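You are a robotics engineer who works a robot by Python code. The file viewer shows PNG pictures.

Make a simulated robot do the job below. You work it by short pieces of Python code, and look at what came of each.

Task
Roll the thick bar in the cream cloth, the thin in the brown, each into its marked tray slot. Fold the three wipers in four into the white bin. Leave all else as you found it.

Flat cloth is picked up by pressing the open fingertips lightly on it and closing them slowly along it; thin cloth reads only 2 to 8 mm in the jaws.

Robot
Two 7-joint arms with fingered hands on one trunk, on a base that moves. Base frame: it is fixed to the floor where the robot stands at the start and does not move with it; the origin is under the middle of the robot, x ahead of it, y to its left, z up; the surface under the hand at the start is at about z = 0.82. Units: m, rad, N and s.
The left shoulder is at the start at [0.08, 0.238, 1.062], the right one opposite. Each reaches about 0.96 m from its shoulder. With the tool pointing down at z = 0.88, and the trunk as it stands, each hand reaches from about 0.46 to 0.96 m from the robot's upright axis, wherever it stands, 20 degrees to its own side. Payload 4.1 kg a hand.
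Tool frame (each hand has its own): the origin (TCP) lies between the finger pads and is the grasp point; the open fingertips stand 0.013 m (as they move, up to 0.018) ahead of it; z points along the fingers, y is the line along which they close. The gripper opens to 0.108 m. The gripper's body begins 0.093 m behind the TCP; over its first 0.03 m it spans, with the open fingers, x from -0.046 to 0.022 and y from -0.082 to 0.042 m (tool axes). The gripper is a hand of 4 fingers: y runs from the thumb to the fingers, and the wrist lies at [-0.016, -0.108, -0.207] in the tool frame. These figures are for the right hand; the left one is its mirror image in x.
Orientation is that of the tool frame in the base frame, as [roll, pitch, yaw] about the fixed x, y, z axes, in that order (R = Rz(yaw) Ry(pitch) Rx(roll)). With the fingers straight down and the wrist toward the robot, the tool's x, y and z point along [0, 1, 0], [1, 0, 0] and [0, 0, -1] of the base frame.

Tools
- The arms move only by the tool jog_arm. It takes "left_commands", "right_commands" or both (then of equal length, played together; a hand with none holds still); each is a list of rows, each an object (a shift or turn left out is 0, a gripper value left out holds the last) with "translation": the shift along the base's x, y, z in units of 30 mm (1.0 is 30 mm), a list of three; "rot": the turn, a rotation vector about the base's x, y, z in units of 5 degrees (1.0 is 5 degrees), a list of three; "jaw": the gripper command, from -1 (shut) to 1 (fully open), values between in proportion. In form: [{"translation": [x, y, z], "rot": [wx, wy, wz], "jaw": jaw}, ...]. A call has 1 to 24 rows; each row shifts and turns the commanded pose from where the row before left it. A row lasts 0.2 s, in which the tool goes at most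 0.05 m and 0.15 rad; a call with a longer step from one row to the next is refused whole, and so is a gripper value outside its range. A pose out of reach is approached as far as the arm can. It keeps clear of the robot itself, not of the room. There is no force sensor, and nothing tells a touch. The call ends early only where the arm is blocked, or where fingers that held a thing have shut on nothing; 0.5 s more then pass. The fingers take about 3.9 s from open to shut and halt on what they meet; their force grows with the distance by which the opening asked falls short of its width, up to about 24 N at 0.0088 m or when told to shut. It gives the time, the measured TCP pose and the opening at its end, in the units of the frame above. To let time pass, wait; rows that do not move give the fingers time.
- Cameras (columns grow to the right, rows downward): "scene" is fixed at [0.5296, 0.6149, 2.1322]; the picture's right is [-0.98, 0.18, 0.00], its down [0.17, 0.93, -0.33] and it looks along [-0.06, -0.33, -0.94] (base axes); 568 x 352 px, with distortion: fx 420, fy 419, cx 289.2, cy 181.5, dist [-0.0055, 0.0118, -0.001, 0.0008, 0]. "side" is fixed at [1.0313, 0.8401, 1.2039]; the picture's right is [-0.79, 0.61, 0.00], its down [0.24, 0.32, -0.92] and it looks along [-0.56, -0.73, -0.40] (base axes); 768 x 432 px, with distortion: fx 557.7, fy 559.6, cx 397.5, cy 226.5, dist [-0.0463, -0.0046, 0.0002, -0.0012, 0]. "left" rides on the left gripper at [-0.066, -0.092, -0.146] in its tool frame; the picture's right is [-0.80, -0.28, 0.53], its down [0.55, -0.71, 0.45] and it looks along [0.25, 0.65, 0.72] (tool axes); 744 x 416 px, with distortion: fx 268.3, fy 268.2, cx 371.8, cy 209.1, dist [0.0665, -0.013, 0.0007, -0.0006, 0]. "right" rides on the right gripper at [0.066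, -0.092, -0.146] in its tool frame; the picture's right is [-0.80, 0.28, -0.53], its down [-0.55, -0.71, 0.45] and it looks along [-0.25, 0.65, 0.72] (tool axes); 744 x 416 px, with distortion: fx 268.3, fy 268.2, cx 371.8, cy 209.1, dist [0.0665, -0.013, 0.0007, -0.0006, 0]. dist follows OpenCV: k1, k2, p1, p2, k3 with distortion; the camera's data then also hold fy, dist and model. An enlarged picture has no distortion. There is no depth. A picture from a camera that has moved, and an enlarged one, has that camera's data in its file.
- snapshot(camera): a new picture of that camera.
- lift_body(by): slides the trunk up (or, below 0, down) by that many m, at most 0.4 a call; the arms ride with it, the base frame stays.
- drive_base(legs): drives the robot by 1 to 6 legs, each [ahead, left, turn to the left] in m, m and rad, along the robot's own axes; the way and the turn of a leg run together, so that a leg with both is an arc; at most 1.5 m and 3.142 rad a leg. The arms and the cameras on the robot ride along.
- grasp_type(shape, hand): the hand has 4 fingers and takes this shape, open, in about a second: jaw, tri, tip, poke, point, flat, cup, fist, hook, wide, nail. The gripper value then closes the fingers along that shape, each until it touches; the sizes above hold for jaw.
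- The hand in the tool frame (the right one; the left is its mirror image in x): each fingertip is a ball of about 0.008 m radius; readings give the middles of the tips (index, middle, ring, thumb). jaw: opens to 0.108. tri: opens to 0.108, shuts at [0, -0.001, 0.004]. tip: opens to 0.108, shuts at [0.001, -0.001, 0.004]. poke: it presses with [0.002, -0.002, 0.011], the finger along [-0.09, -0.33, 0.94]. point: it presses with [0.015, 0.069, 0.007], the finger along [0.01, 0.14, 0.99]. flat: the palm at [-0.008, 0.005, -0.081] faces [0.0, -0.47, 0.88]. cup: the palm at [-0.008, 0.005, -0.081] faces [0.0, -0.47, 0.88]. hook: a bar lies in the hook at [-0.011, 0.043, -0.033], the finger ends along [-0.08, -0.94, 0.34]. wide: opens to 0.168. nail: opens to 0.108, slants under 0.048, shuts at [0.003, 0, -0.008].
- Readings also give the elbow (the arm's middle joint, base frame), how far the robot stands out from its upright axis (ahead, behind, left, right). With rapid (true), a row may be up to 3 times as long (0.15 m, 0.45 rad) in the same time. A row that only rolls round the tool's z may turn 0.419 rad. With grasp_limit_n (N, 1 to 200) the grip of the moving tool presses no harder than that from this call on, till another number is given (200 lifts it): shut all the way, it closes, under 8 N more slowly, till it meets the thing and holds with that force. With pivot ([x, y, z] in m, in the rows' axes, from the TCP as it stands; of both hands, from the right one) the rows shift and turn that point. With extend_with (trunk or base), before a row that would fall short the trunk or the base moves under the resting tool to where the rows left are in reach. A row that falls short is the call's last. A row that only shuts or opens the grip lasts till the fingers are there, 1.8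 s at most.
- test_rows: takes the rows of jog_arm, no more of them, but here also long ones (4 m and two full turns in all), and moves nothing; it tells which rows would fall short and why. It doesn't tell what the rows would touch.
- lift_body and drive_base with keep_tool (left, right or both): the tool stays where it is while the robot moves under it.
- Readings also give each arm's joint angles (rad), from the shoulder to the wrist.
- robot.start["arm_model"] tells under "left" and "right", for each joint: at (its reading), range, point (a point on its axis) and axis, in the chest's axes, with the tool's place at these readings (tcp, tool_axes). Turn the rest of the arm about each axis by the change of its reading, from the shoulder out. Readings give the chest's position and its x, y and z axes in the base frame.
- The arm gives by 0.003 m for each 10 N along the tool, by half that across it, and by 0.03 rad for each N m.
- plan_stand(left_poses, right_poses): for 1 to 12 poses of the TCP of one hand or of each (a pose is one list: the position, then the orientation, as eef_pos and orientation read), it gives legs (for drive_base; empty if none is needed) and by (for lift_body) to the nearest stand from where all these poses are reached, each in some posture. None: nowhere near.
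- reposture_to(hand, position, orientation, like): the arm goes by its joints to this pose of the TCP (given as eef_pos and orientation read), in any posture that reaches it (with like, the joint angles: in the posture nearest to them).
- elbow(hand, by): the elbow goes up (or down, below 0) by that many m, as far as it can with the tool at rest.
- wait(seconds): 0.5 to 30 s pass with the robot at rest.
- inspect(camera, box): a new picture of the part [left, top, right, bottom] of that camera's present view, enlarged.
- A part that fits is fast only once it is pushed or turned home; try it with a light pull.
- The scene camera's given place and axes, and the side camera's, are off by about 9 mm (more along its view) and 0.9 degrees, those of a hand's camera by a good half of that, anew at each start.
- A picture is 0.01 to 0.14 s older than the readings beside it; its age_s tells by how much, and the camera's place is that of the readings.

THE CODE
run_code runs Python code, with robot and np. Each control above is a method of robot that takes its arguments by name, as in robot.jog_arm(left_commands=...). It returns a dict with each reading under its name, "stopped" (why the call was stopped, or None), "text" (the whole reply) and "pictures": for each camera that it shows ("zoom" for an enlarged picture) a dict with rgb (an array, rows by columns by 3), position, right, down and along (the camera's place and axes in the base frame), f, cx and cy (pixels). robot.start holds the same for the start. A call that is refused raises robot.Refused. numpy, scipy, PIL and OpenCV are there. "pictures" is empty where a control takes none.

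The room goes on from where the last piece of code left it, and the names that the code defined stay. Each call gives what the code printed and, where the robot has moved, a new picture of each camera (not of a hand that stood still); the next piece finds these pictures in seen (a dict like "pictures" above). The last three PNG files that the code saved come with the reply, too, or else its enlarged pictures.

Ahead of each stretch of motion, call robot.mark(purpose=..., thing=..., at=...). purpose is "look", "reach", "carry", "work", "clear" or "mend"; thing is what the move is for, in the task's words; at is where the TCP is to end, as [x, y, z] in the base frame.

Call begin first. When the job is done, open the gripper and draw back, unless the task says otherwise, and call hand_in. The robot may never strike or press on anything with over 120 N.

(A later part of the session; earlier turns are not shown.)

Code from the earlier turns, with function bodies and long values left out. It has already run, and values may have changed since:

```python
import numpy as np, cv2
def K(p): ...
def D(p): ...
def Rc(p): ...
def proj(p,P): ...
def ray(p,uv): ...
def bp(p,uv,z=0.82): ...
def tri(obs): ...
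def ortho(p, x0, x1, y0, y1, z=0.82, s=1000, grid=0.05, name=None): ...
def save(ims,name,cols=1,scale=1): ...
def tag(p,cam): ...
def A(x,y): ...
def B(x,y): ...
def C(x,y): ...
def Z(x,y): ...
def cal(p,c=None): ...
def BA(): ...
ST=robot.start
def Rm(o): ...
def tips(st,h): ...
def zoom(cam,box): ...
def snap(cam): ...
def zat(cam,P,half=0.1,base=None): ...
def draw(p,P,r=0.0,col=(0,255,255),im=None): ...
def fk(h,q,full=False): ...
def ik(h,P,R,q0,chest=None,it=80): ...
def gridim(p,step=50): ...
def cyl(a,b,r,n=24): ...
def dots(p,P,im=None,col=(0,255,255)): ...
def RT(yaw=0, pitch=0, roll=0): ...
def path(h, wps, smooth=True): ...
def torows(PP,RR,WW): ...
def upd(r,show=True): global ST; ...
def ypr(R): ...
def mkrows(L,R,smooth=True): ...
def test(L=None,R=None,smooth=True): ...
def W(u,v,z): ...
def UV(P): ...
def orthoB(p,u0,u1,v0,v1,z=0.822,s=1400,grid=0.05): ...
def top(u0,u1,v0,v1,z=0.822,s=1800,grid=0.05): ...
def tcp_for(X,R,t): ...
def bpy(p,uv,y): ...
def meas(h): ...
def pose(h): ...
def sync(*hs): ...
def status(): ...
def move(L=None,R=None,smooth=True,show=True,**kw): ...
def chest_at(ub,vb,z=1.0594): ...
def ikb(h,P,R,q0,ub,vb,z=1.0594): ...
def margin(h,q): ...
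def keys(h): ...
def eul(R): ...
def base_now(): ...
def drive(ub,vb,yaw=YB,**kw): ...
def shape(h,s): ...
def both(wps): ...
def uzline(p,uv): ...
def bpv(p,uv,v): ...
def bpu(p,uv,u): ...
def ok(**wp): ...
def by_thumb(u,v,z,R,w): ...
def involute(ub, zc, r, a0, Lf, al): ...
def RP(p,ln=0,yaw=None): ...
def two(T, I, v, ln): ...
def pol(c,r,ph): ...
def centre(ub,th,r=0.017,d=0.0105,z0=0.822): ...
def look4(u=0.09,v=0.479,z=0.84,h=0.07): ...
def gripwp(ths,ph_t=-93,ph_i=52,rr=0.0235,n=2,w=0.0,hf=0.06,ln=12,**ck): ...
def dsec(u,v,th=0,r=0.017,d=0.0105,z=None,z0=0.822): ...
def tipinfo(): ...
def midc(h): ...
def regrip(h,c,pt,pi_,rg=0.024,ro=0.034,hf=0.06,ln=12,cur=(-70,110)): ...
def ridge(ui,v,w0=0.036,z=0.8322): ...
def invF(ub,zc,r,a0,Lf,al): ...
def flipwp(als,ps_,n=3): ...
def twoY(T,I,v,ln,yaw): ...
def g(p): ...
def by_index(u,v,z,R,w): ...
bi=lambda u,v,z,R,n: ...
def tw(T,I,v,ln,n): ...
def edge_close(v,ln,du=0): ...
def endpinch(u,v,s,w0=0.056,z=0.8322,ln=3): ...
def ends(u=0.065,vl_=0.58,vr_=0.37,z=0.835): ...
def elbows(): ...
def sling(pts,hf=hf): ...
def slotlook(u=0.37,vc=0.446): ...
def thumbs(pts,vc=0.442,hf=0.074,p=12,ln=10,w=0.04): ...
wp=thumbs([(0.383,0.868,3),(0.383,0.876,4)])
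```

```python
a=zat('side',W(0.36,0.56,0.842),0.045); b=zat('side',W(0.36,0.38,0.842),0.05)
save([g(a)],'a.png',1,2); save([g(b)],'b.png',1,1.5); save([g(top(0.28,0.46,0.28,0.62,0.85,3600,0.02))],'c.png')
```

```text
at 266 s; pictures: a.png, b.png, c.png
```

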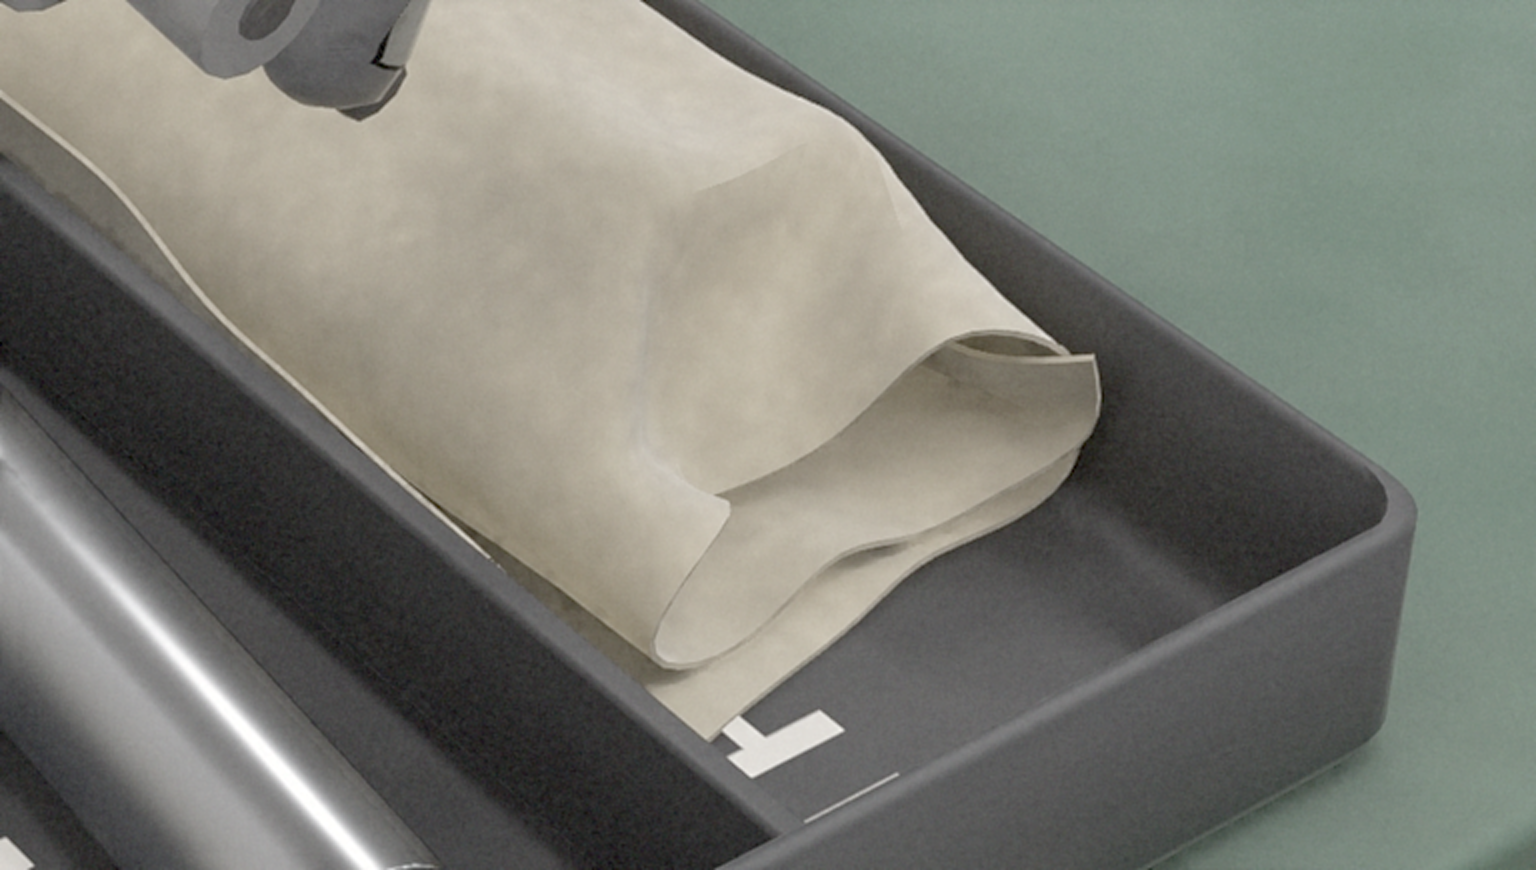

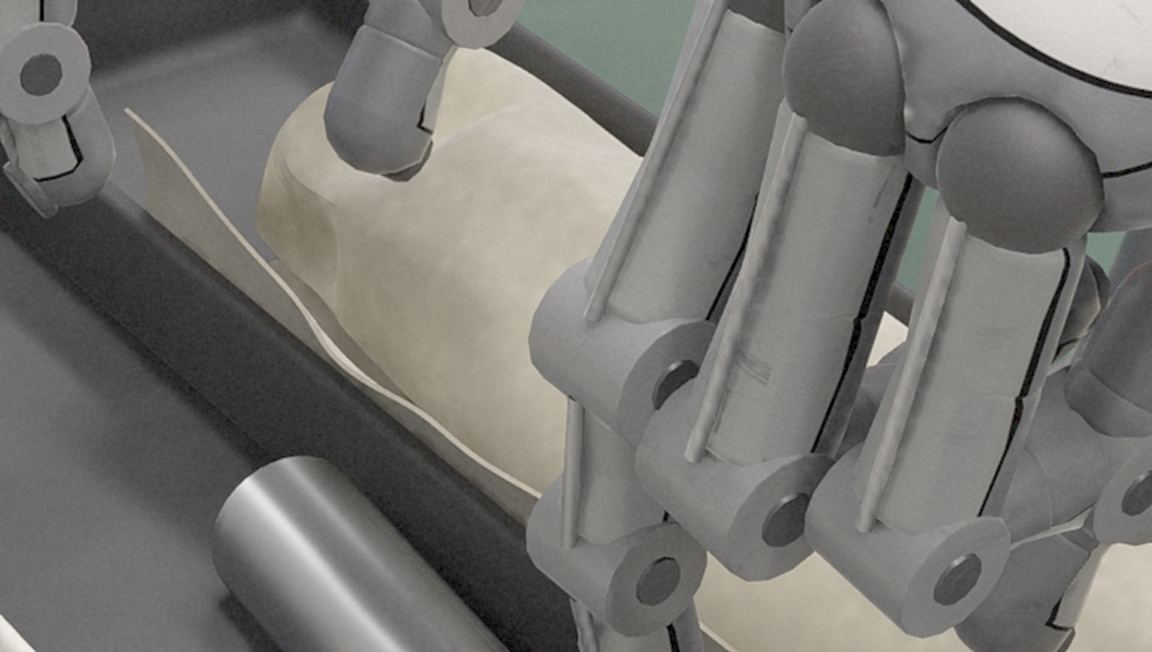

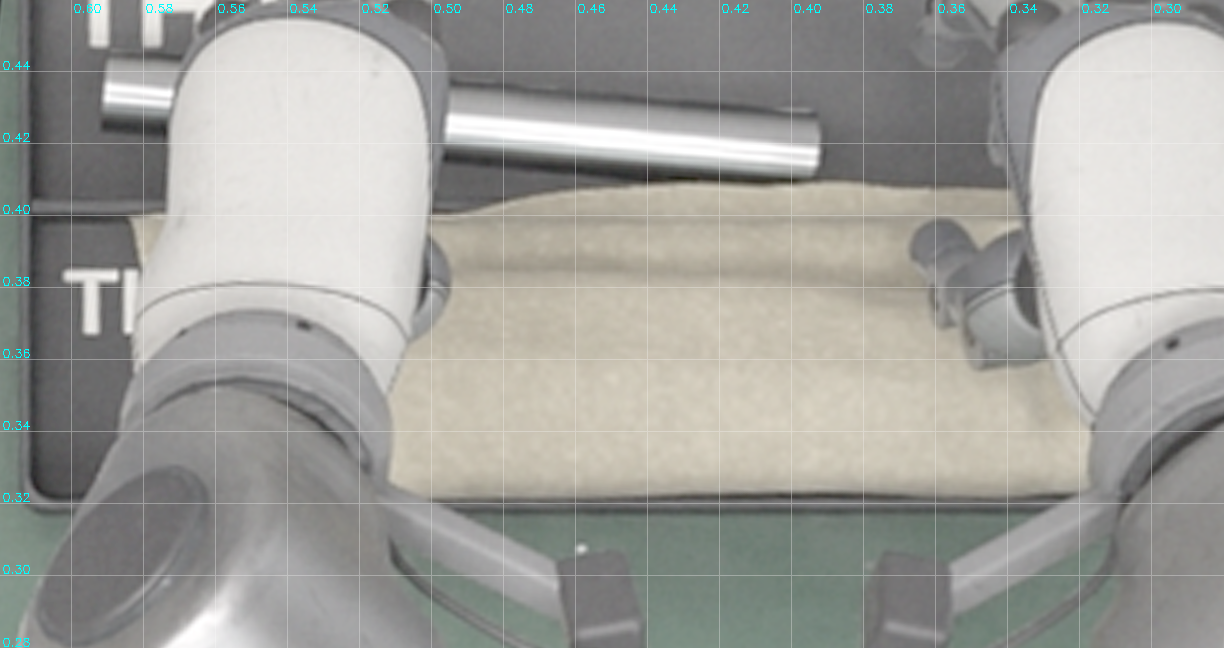

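```python
robot.mark(purpose='mend',thing='thick bar in the cream cloth',at=W(0.415,0.442,0.868).tolist())
wp=thumbs([(0.345,0.879,3),(0.324,0.871,2),(0.3235,0.8575,3),(0.341,0.863,4),(0.358,0.8655,4)])
if ok(**wp):
    move(**wp); tipinfo(); slotlook()
```

```text
every row is in reach
left fingertips at the last pose, as now bent (base frame): [[0.716, 0.485, 0.877], [0.675, 0.507, 0.922], [0.671, 0.526, 0.927], [0.661, 0.491, 0.867]]
right fingertips at the last pose, as now bent (base frame): [[0.706, 0.338, 0.878], [0.663, 0.321, 0.923], [0.657, 0.304, 0.927], [0.652, 0.34, 0.867]]
left uv [0.3837 0.5148 0.8753] ypr [-6.1 11.9 -9.8] w 0.0387 err mm [-2.  -1.6  0.9] q [ 0.96  0.42 -0.72  1.44  0.39 -1.19  0.96]
right uv [0.3844 0.3658 0.8761] ypr [-1.6 12.1  9.8] w 0.04 err mm [-1.2 -1.6  1.7] q [ 0.97  0.45 -0.75  1.45  0.41 -1.18  1.  ]
t 270.0 base [-0.137, 0.4686, -0.064] chest [-0.1331, 0.4693, 1.118]
left idx [0.4121 0.5132 0.8769] th [0.3569 0.5159 0.8667] dist 56.2 mid [0.3845 0.5146 0.8718]
right idx [0.4123 0.3665 0.8789] th [0.3584 0.3643 0.8659] dist 55.5 mid [0.3853 0.3654 0.8724]
at 270 s; pictures: scene, right, left, side, a.png
```

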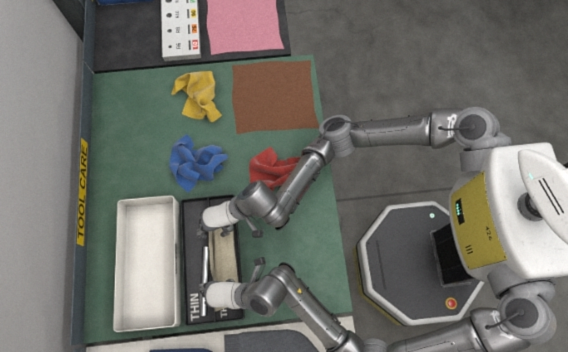

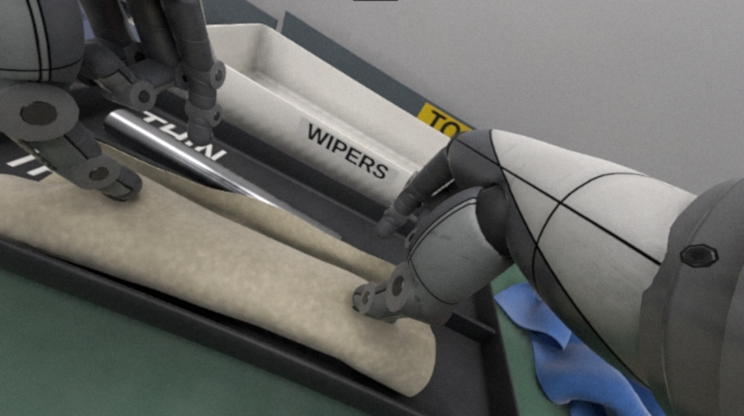

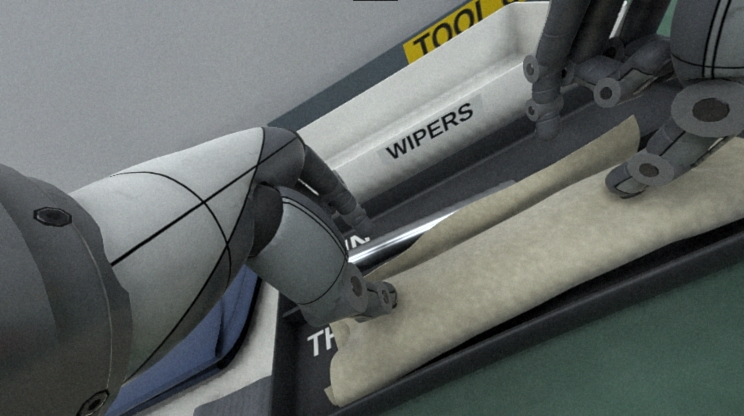

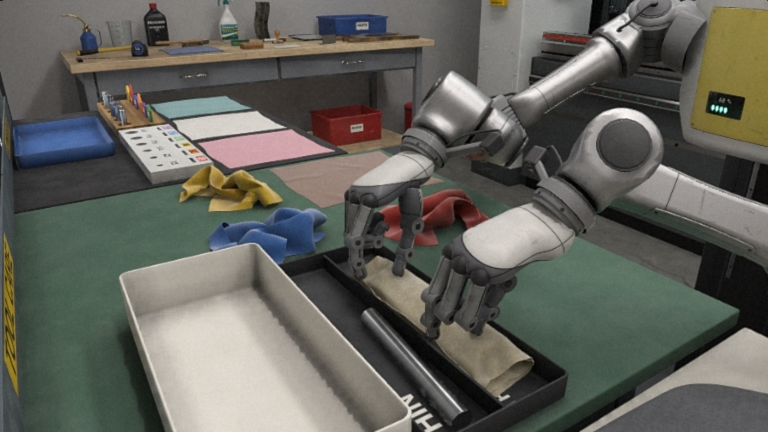

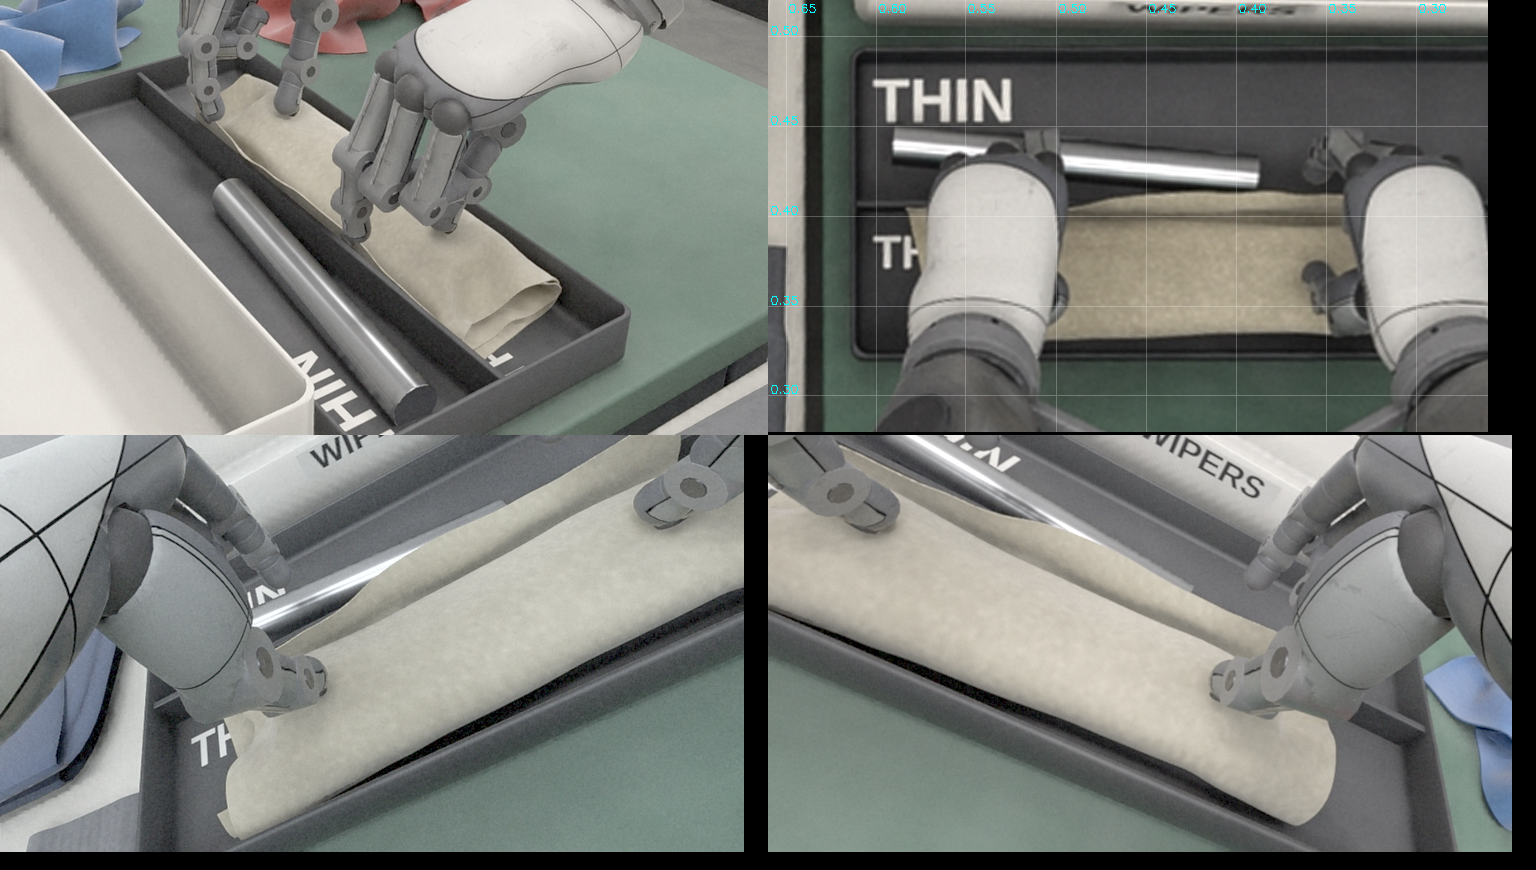

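```python
step=[(0.351,0.875,2),(0.337,0.870,2),(0.342,0.8545,3)]
hold=[(0.359,0.8645,1),(0.359,0.8645,6)]
wp=dict(R=thumbs(step+[(0.342,0.8545,7)])['R'],L=thumbs(hold+step)['L'])
if ok(smooth=False,**wp):
    move(smooth=False,show=False,**wp); tipinfo()
    wp=thumbs([(0.362,0.8625,4),(0.374,0.8645,3)])
    if ok(**wp):
        move(**wp); tipinfo(); slotlook()
```

```text
every row is in reach
left fingertips at the last pose, as now bent (base frame): [[0.7, 0.486, 0.865], [0.659, 0.508, 0.911], [0.655, 0.528, 0.916], [0.645, 0.493, 0.855]]
right fingertips at the last pose, as now bent (base frame): [[0.691, 0.339, 0.867], [0.647, 0.323, 0.911], [0.641, 0.305, 0.916], [0.636, 0.341, 0.855]]
left idx [0.3946 0.5141 0.8739] th [0.3415 0.5173 0.8646] dist 54.0 mid [0.368  0.5157 0.8692]
right idx [0.3948 0.3669 0.8723] th [0.3425 0.3654 0.8606] dist 53.6 mid [0.3687 0.3661 0.8664]
every row is in reach
left fingertips at the last pose, as now bent (base frame): [[0.732, 0.484, 0.875], [0.691, 0.506, 0.921], [0.687, 0.525, 0.926], [0.679, 0.49, 0.866]]
right fingertips at the last pose, as now bent (base frame): [[0.722, 0.337, 0.877], [0.679, 0.32, 0.921], [0.673, 0.303, 0.926], [0.669, 0.339, 0.866]]
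left uv [0.3995 0.5152 0.8747] ypr [-6.2 11.9 -9.9] w 0.0396 err mm [-2.2 -1.1  1.3] q [ 0.99  0.4  -0.71  1.37  0.4  -1.16  0.94]
right uv [0.4    0.3655 0.8742] ypr [-1.6 12.1  9.8] w 0.0411 err mm [-1.7 -1.8  0.8] q [ 1.    0.44 -0.76  1.38  0.43 -1.14  0.98]
t 275.4 base [-0.137, 0.4686, -0.064] chest [-0.133, 0.4693, 1.1171]
left idx [0.4279 0.5136 0.8763] th [0.3712 0.5169 0.8653] dist 57.9 mid [0.3995 0.5152 0.8708]
right idx [0.4278 0.3662 0.877 ] th [0.3722 0.3639 0.8653] dist 56.9 mid [0.4    0.365  0.8712]
at 275 s; pictures: scene, right, left, side, a.png
```

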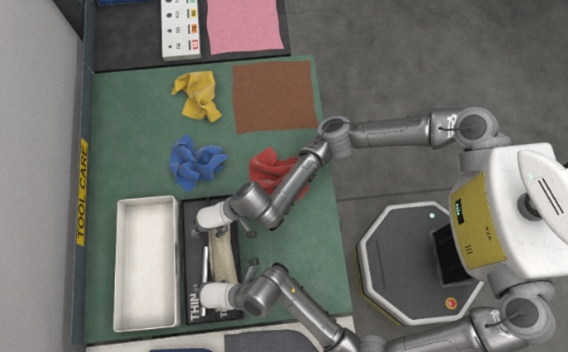

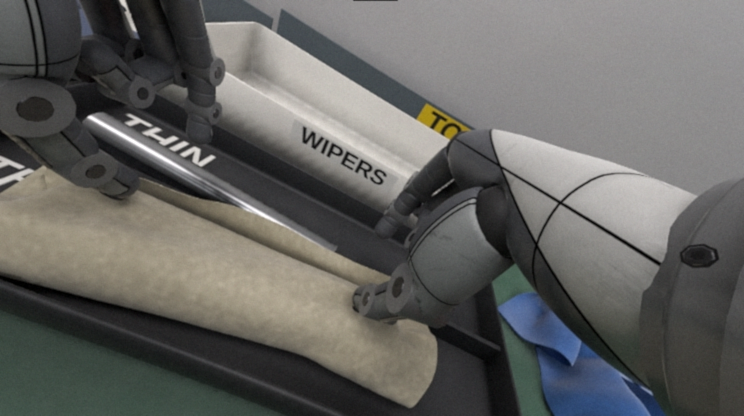

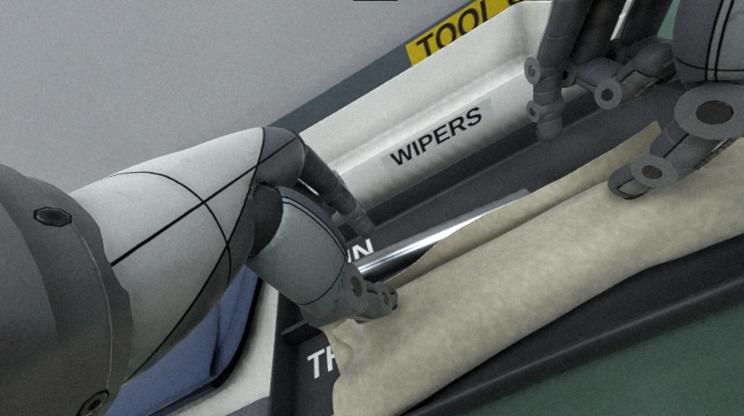

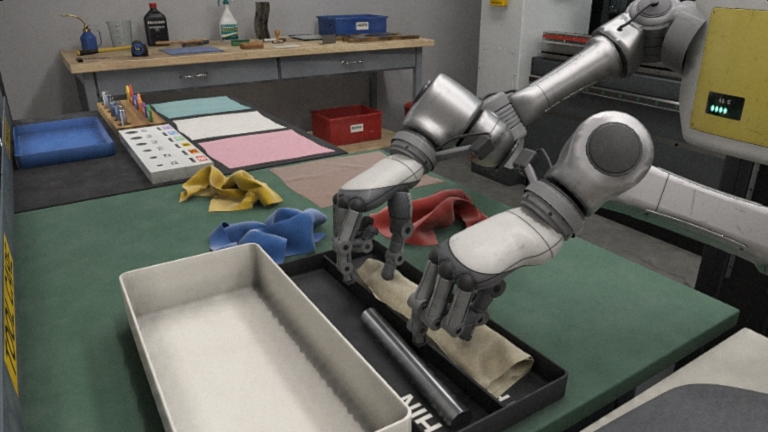

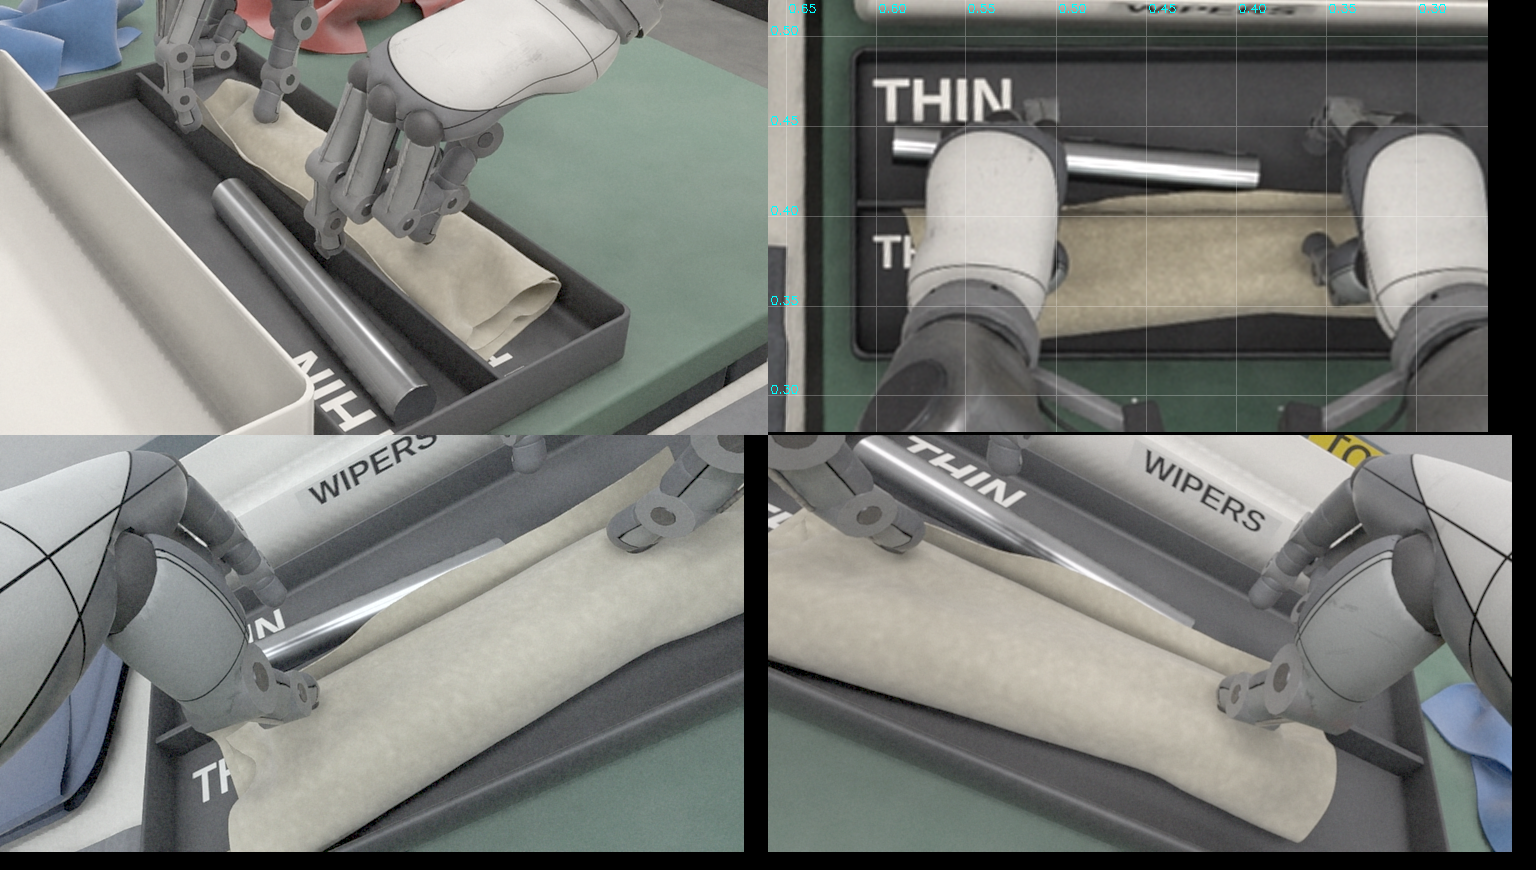

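```python
a=zat('side',W(0.36,0.55,0.842),0.055)
h2=lambda p:cv2.createCLAHE(3.0,(2,2)).apply(cv2.GaussianBlur(cv2.cvtColor(g(p),cv2.COLOR_RGB2GRAY),(0,0),1.5))[...,None].repeat(3,2)
save([g(a),h2(a),h2(zat('left',W(0.36,0.45,0.85),0.06)),h2(zat('right',W(0.36,0.44,0.85),0.06))],'a.png',2); save([h2(top(0.28,0.46,0.28,0.62,0.855,3600,0.02))],'c.png')
```

```text
at 275 s; pictures: a.png, c.png
```

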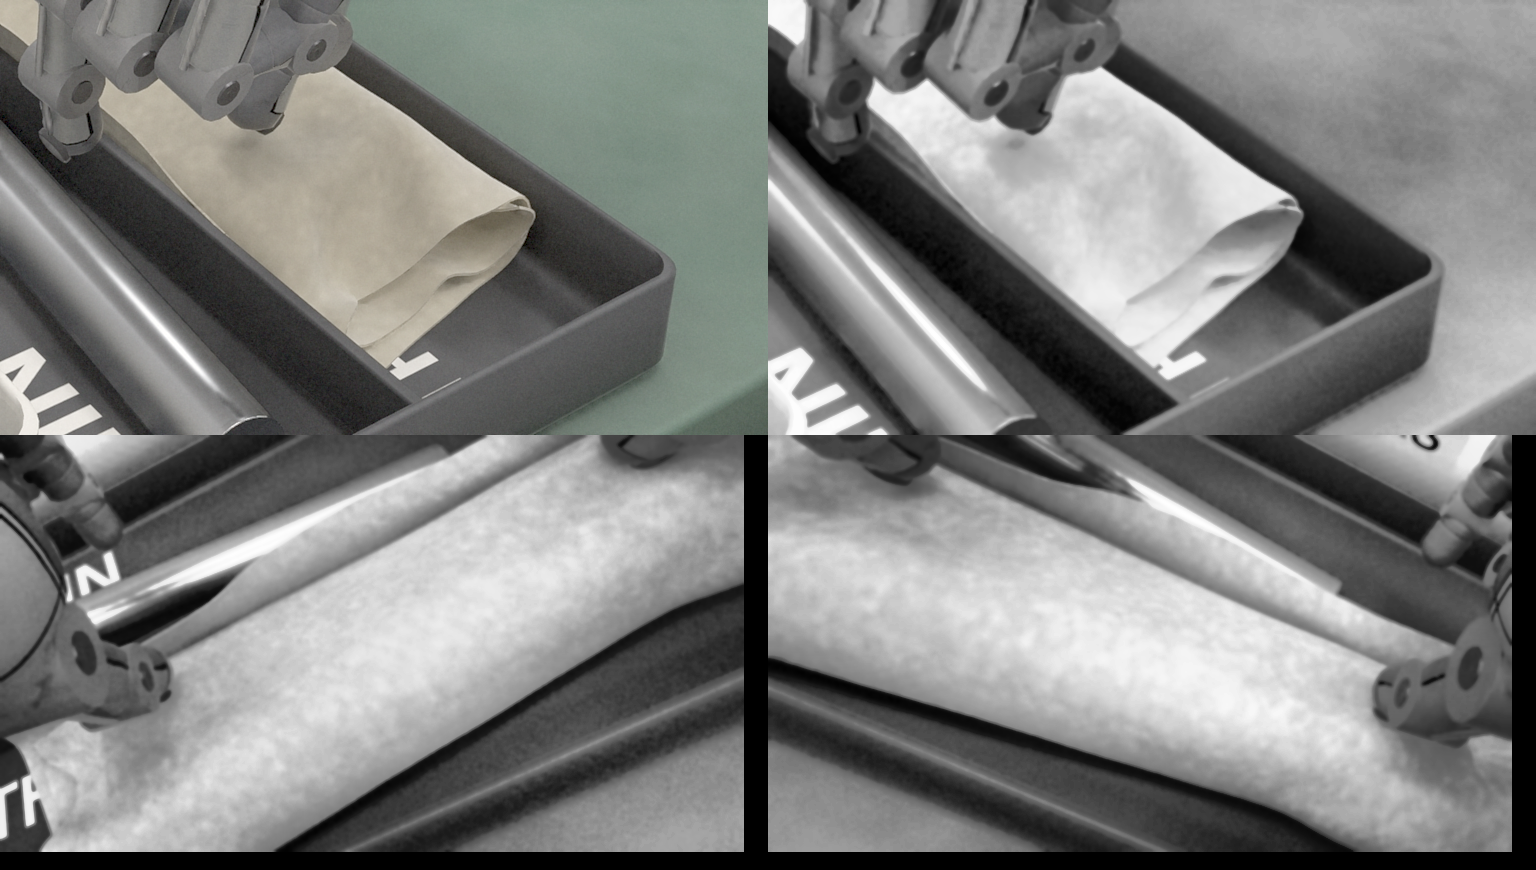

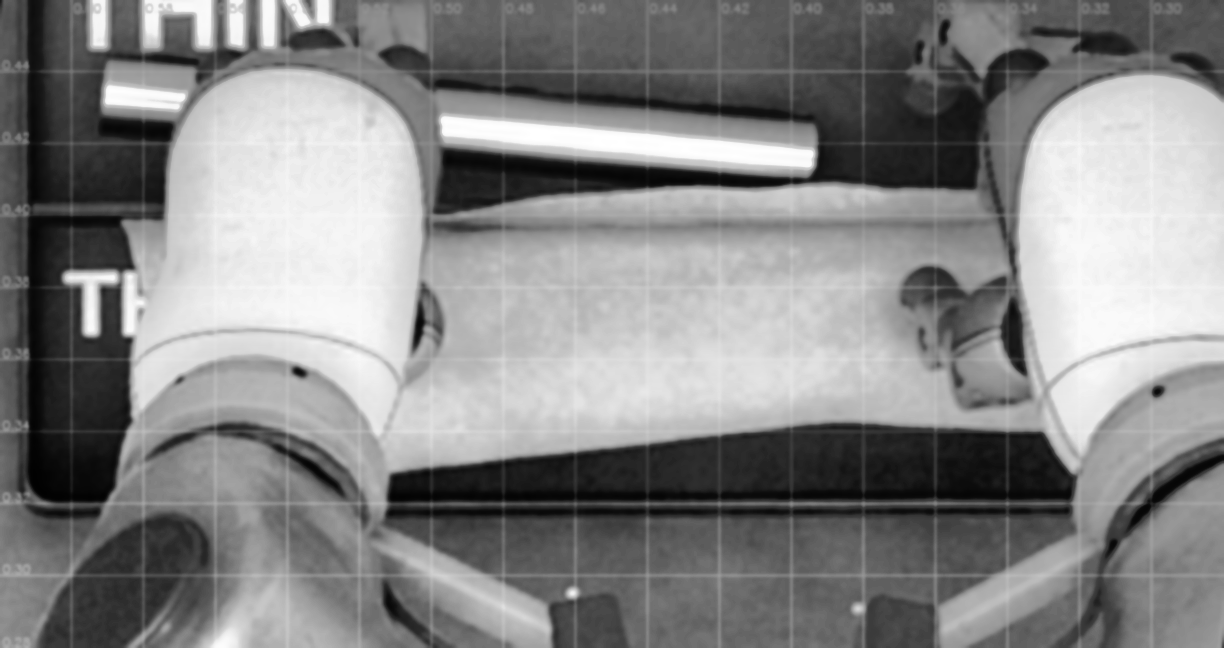

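```python
robot.mark(purpose='mend',thing='thick bar in the cream cloth',at=W(0.358,0.442,0.839).tolist())
def tw(T,I,v,ln,n):
    P,R,w=two(T,I,v,ln); return (P,R,max(w,0),n)
vL,vR=0.513,0.373
Lp=[tw((0.362,0.875),(0.420,0.884),vL,-10,2),tw((0.324,0.870),(0.387,0.874),vL,-10,4),tw((0.324,0.867),(0.387,0.870),vL,-10,3),tw((0.3245,0.857),(0.387,0.861),vL,-10,3),tw((0.330,0.850),(0.389,0.853),vL,-10,3)]
Rp=[tw((0.362,0.875),(0.420,0.884),vR,10,2),tw((0.329,0.872),(0.390,0.872),vR,10,4),tw((0.329,0.858),(0.390,0.856),vR,10,3),tw((0.330,0.850),(0.389,0.848),vR,10,3),tw((0.331,0.846),(0.389,0.845),vR,10,3)]
wp=dict(L=Lp,R=Rp)
if ok(**wp):
    move(**wp); tipinfo(); slotlook()
```

```text
every row is in reach
left fingertips at the last pose, as now bent (base frame): [[0.689, 0.484, 0.852], [0.656, 0.505, 0.904], [0.653, 0.525, 0.909], [0.632, 0.491, 0.851]]
right fingertips at the last pose, as now bent (base frame): [[0.681, 0.345, 0.846], [0.649, 0.328, 0.898], [0.643, 0.31, 0.904], [0.624, 0.347, 0.847]]
left uv [0.3571 0.5127 0.856 ] ypr [ -4.3   2.8 -10. ] w 0.0429 err mm [-2.3 -0.7  1.5] q [ 0.96  0.41 -0.71  1.46  0.51 -1.32  0.95]
right uv [0.3592 0.3705 0.85  ] ypr [-4.  -1.1 10.1] w 0.0418 err mm [-1.  -1.9  1.5] q [ 1.01  0.43 -0.74  1.4   0.6  -1.32  0.96]
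t 278.8 base [-0.137, 0.4686, -0.064] chest [-0.1332, 0.4694, 1.1181]
left idx [0.3869 0.5116 0.852 ] th [0.3259 0.5154 0.8511] dist 61.1 mid [0.3564 0.5135 0.8516]
right idx [0.3881 0.3708 0.8458] th [0.3301 0.3689 0.8475] dist 58.1 mid [0.3591 0.3698 0.8466]
at 279 s; pictures: scene, right, left, side, a.png
```

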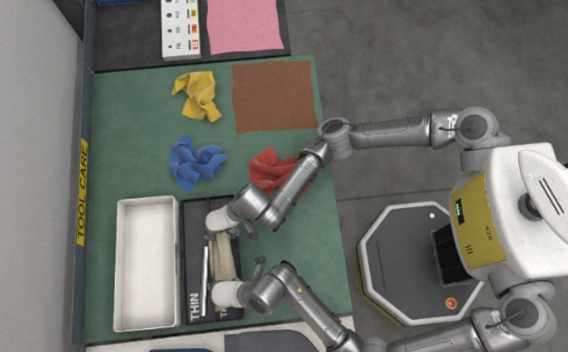

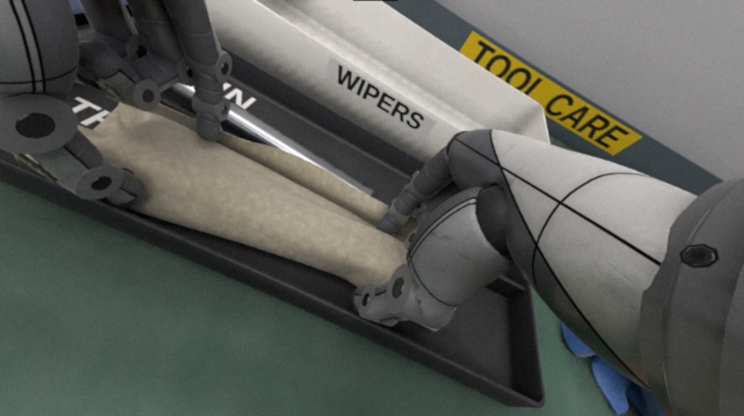

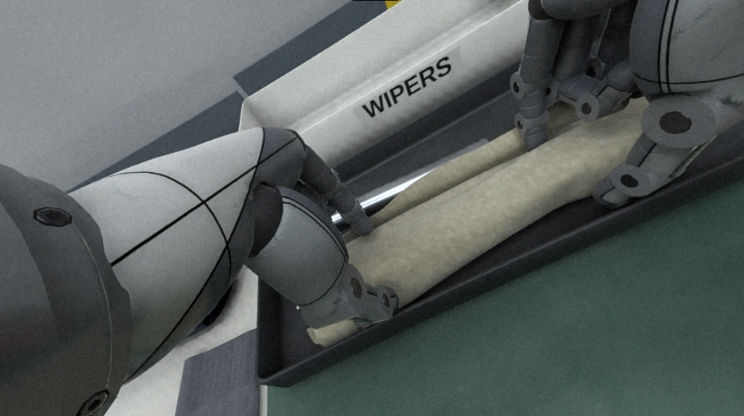

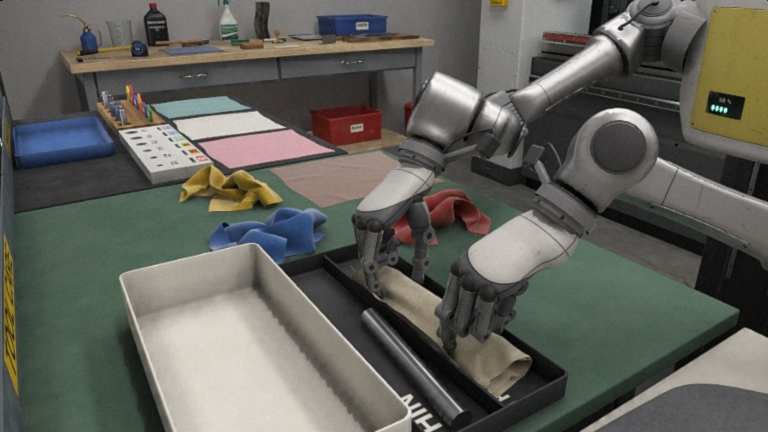

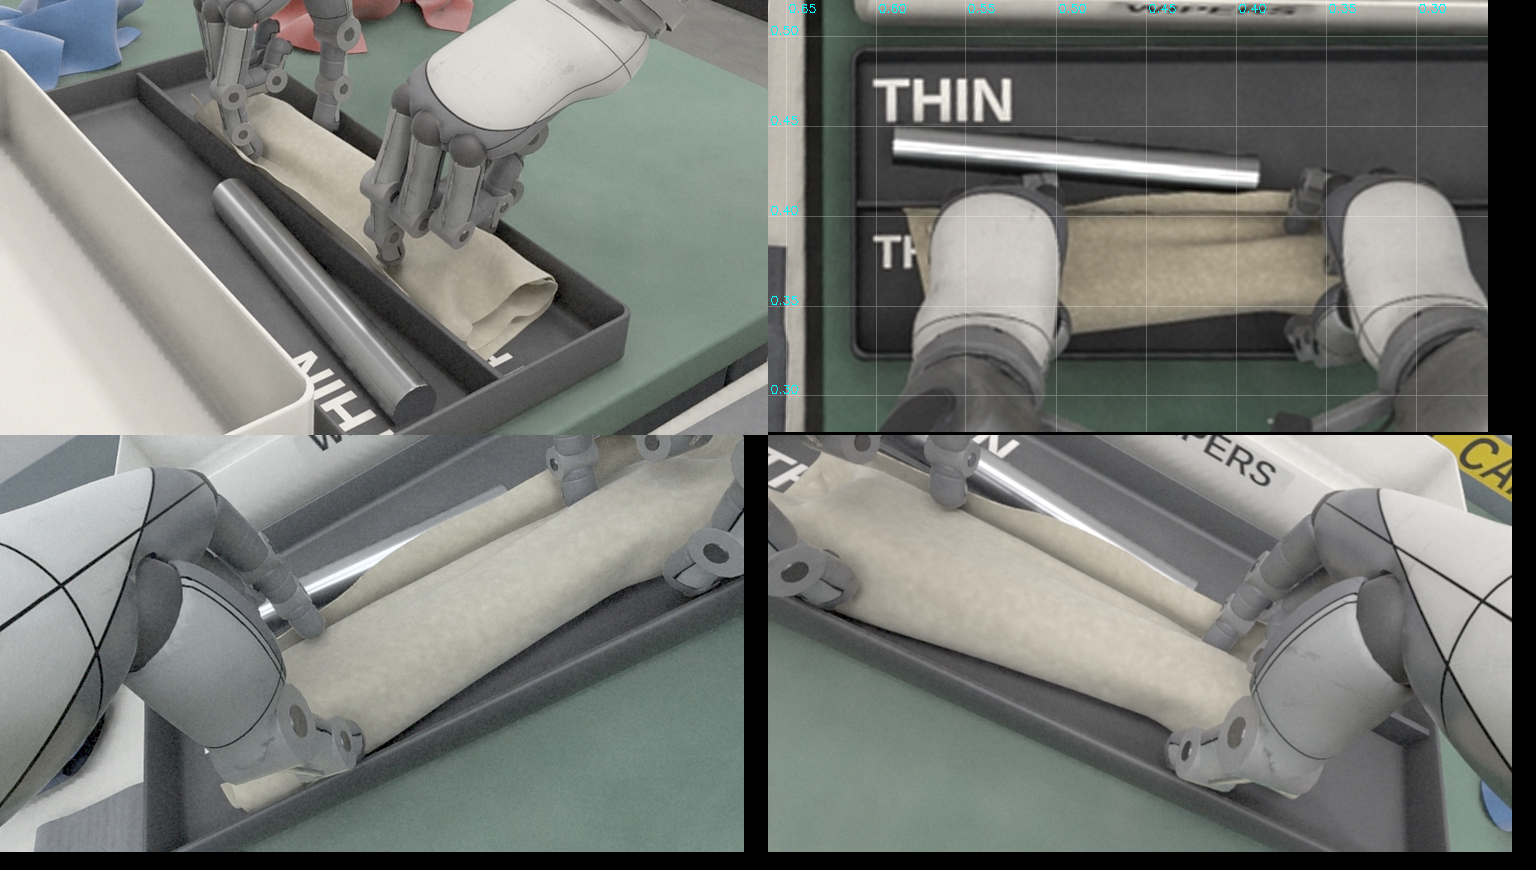

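```python
wp=dict(L=[tw((0.333,0.843),(0.391,0.844),vL,-10,3),tw((0.334,0.834),(0.389,0.834),vL,-10,3)],R=[tw((0.333,0.840),(0.389,0.840),vR,10,3),tw((0.334,0.834),(0.389,0.834),vR,10,3)])
if ok(**wp):
    move(**wp); tipinfo()
    if max(tips(ST,h)[[0,3],2].max() for h in('left','right'))<0.839:
        move(L=[(None,None,0.02,5),(None,None,0.0,1),(None,None,0.0,2)],R=[(None,None,0.02,5),(None,None,0.0,1),(None,None,0.0,2)],smooth=False); tipinfo()
    slotlook()
```

```text
every row is in reach
left fingertips at the last pose, as now bent (base frame): [[0.693, 0.484, 0.833], [0.661, 0.505, 0.887], [0.658, 0.524, 0.892], [0.633, 0.492, 0.835]]
right fingertips at the last pose, as now bent (base frame): [[0.684, 0.345, 0.835], [0.649, 0.328, 0.887], [0.644, 0.31, 0.893], [0.626, 0.347, 0.835]]
left uv [0.359  0.512  0.8412] ypr [ -3.9   0.2 -10.1] w 0.0383 err mm [-2.6 -1.3  4.2] q [ 0.98  0.4  -0.71  1.39  0.55 -1.31  0.93]
right uv [0.3595 0.371  0.8407] ypr [-3.8  0.  10. ] w 0.037 err mm [-2.1 -1.3  3.7] q [ 0.99  0.42 -0.75  1.4   0.57 -1.29  0.96]
t 280.6 base [-0.137, 0.4686, -0.064] chest [-0.1351, 0.4695, 1.1182]
left idx [0.384  0.5105 0.8372] th [0.3322 0.5135 0.8375] dist 51.9 mid [0.3581 0.512  0.8374]
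right idx [0.3842 0.3732 0.837 ] th [0.3328 0.3693 0.8373] dist 51.5 mid [0.3585 0.3712 0.8372]
left uv [0.3588 0.5106 0.8372] ypr [ -4.2  -0.2 -10.1] w 0.0268 err mm [-2.9 -2.7  0.2] q [ 0.97  0.39 -0.71  1.4   0.55 -1.31  0.92]
right uv [0.3608 0.3703 0.839 ] ypr [-4.3  0.1 10. ] w 0.0319 err mm [-0.9 -2.1  2. ] q [ 0.99  0.42 -0.75  1.4   0.56 -1.3   0.97]
t 283.9 base [-0.137, 0.4686, -0.064] chest [-0.1332, 0.4691, 1.1181]
left idx [0.3782 0.5101 0.8332] th [0.3339 0.5123 0.8339] dist 44.4 mid [0.356  0.5112 0.8336]
right idx [0.3838 0.3787 0.8351] th [0.3369 0.37   0.8361] dist 47.7 mid [0.3603 0.3743 0.8356]
at 284 s; pictures: scene, right, left, side, a.png
```

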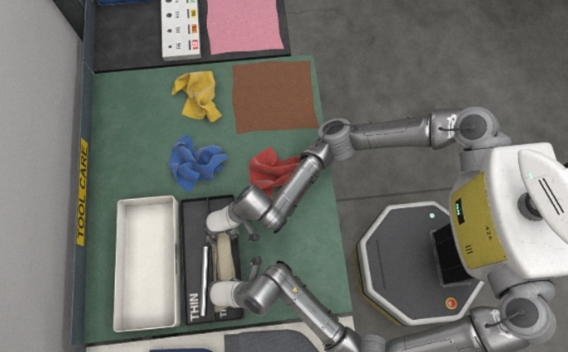

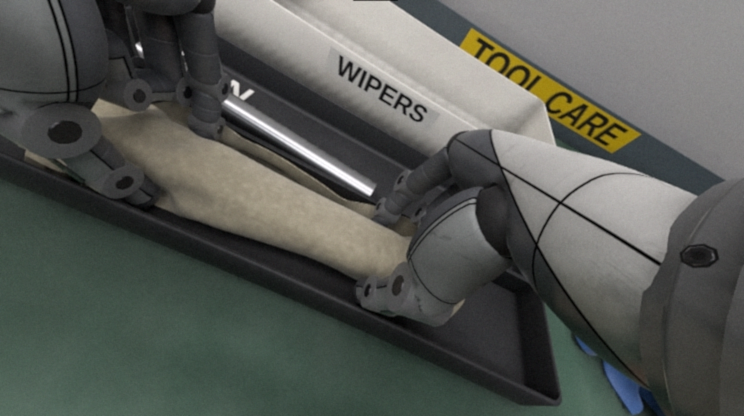

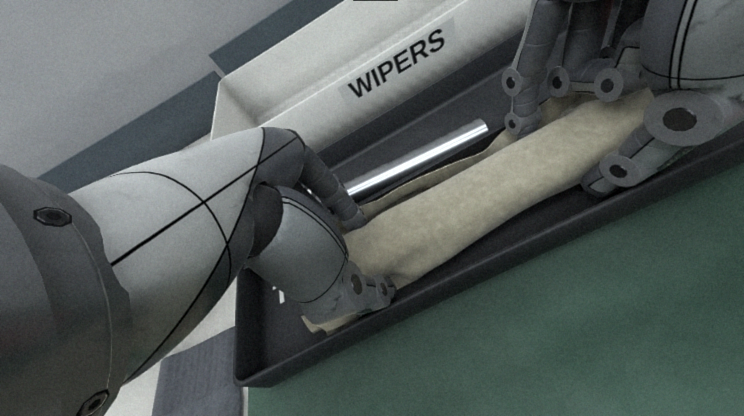

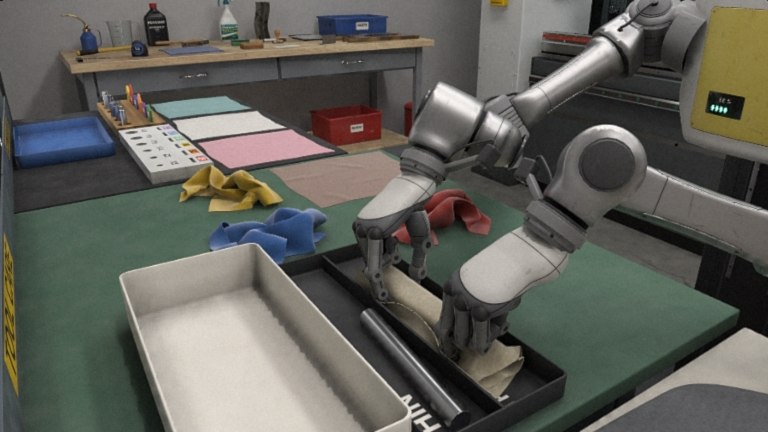

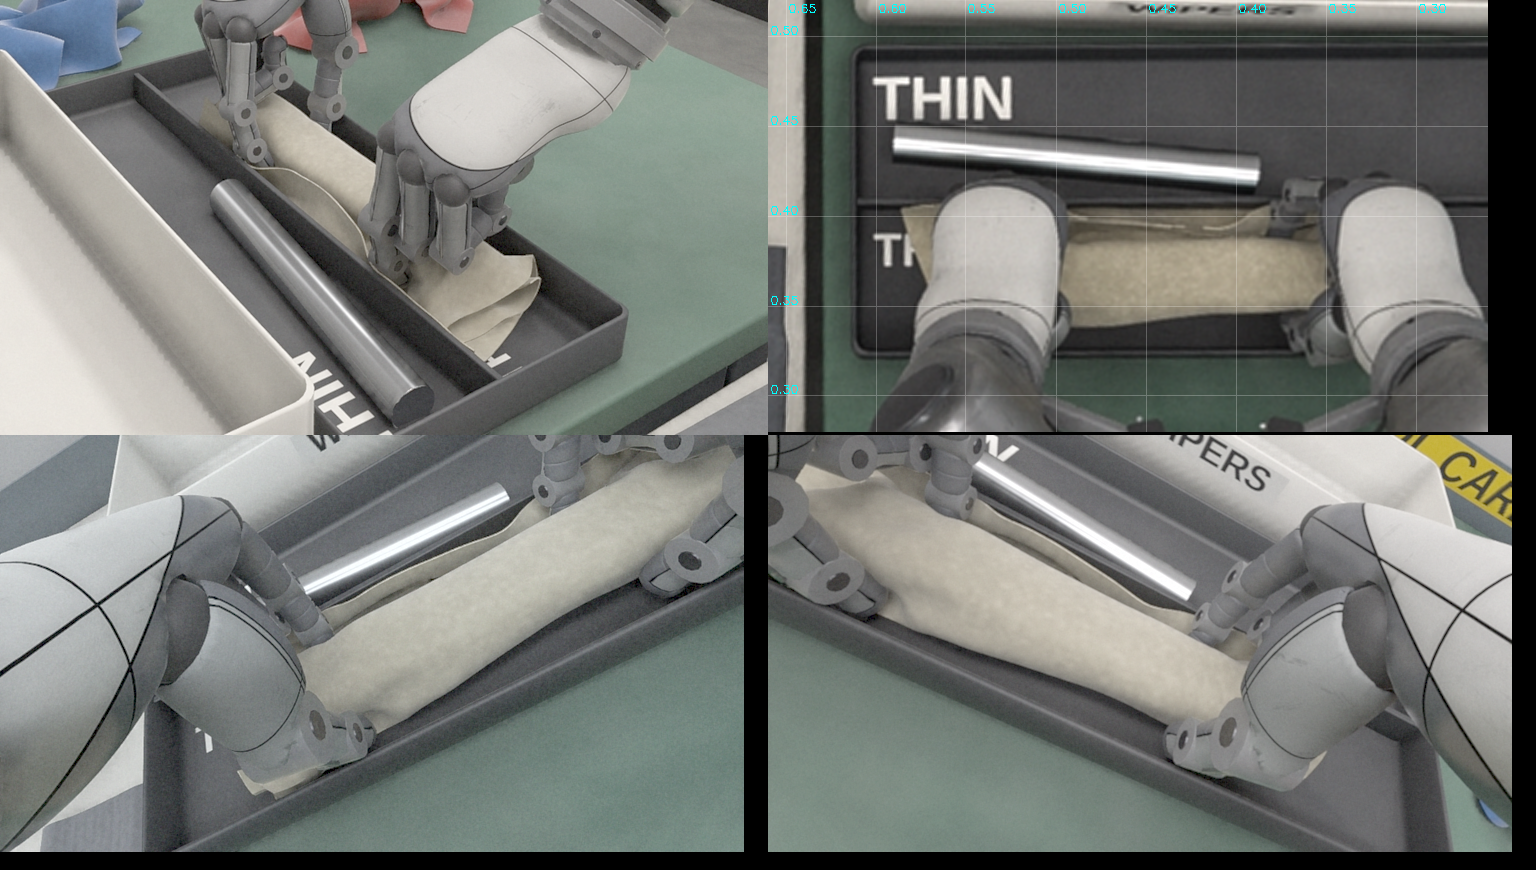

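```python
robot.mark(purpose='mend',thing='thick bar in the cream cloth',at=W(0.25,0.442,0.835).tolist())
def grip(pts,hf=0.070,ln=10): return dict(L=[(W(u,v+hf,z),RP(p,-ln),0.0,n) for u,v,z,p,n in pts],R=[(W(u,v-hf,z),RP(p,ln),0.0,n) for u,v,z,p,n in pts])
wp=grip([(0.3616,0.443,0.853,0,4),(0.3616,0.443,0.882,0,4)])
if ok(**wp):
    move(**wp); tipinfo(); slotlook()
```

```text
every row is in reach
left fingertips at the last pose, as now bent (base frame): [[0.683, 0.484, 0.879], [0.663, 0.506, 0.944], [0.661, 0.526, 0.948], [0.638, 0.49, 0.88]]
right fingertips at the last pose, as now bent (base frame): [[0.678, 0.354, 0.88], [0.65, 0.326, 0.944], [0.647, 0.308, 0.949], [0.631, 0.348, 0.88]]
left uv [0.3597 0.5118 0.8817] ypr [ -3.9  -0.3 -10.1] w 0.0235 err mm [-2.  -1.1 -0.3] q [ 1.02  0.41 -0.68  1.43  0.58 -1.39  0.92]
right uv [0.3616 0.3712 0.8833] ypr [-4.3 -0.  10. ] w 0.0306 err mm [-0.1 -1.8  1.3] q [ 1.04  0.44 -0.72  1.44  0.6  -1.38  0.96]
t 286.1 base [-0.137, 0.4686, -0.064] chest [-0.1314, 0.4692, 1.118]
left idx [0.3791 0.5113 0.8777] th [0.3356 0.5137 0.8776] dist 43.6 mid [0.3574 0.5125 0.8776]
right idx [0.3855 0.3799 0.8801] th [0.3383 0.3714 0.8798] dist 48.0 mid [0.3619 0.3757 0.88  ]
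at 286 s; pictures: scene, right, left, side, a.png
```

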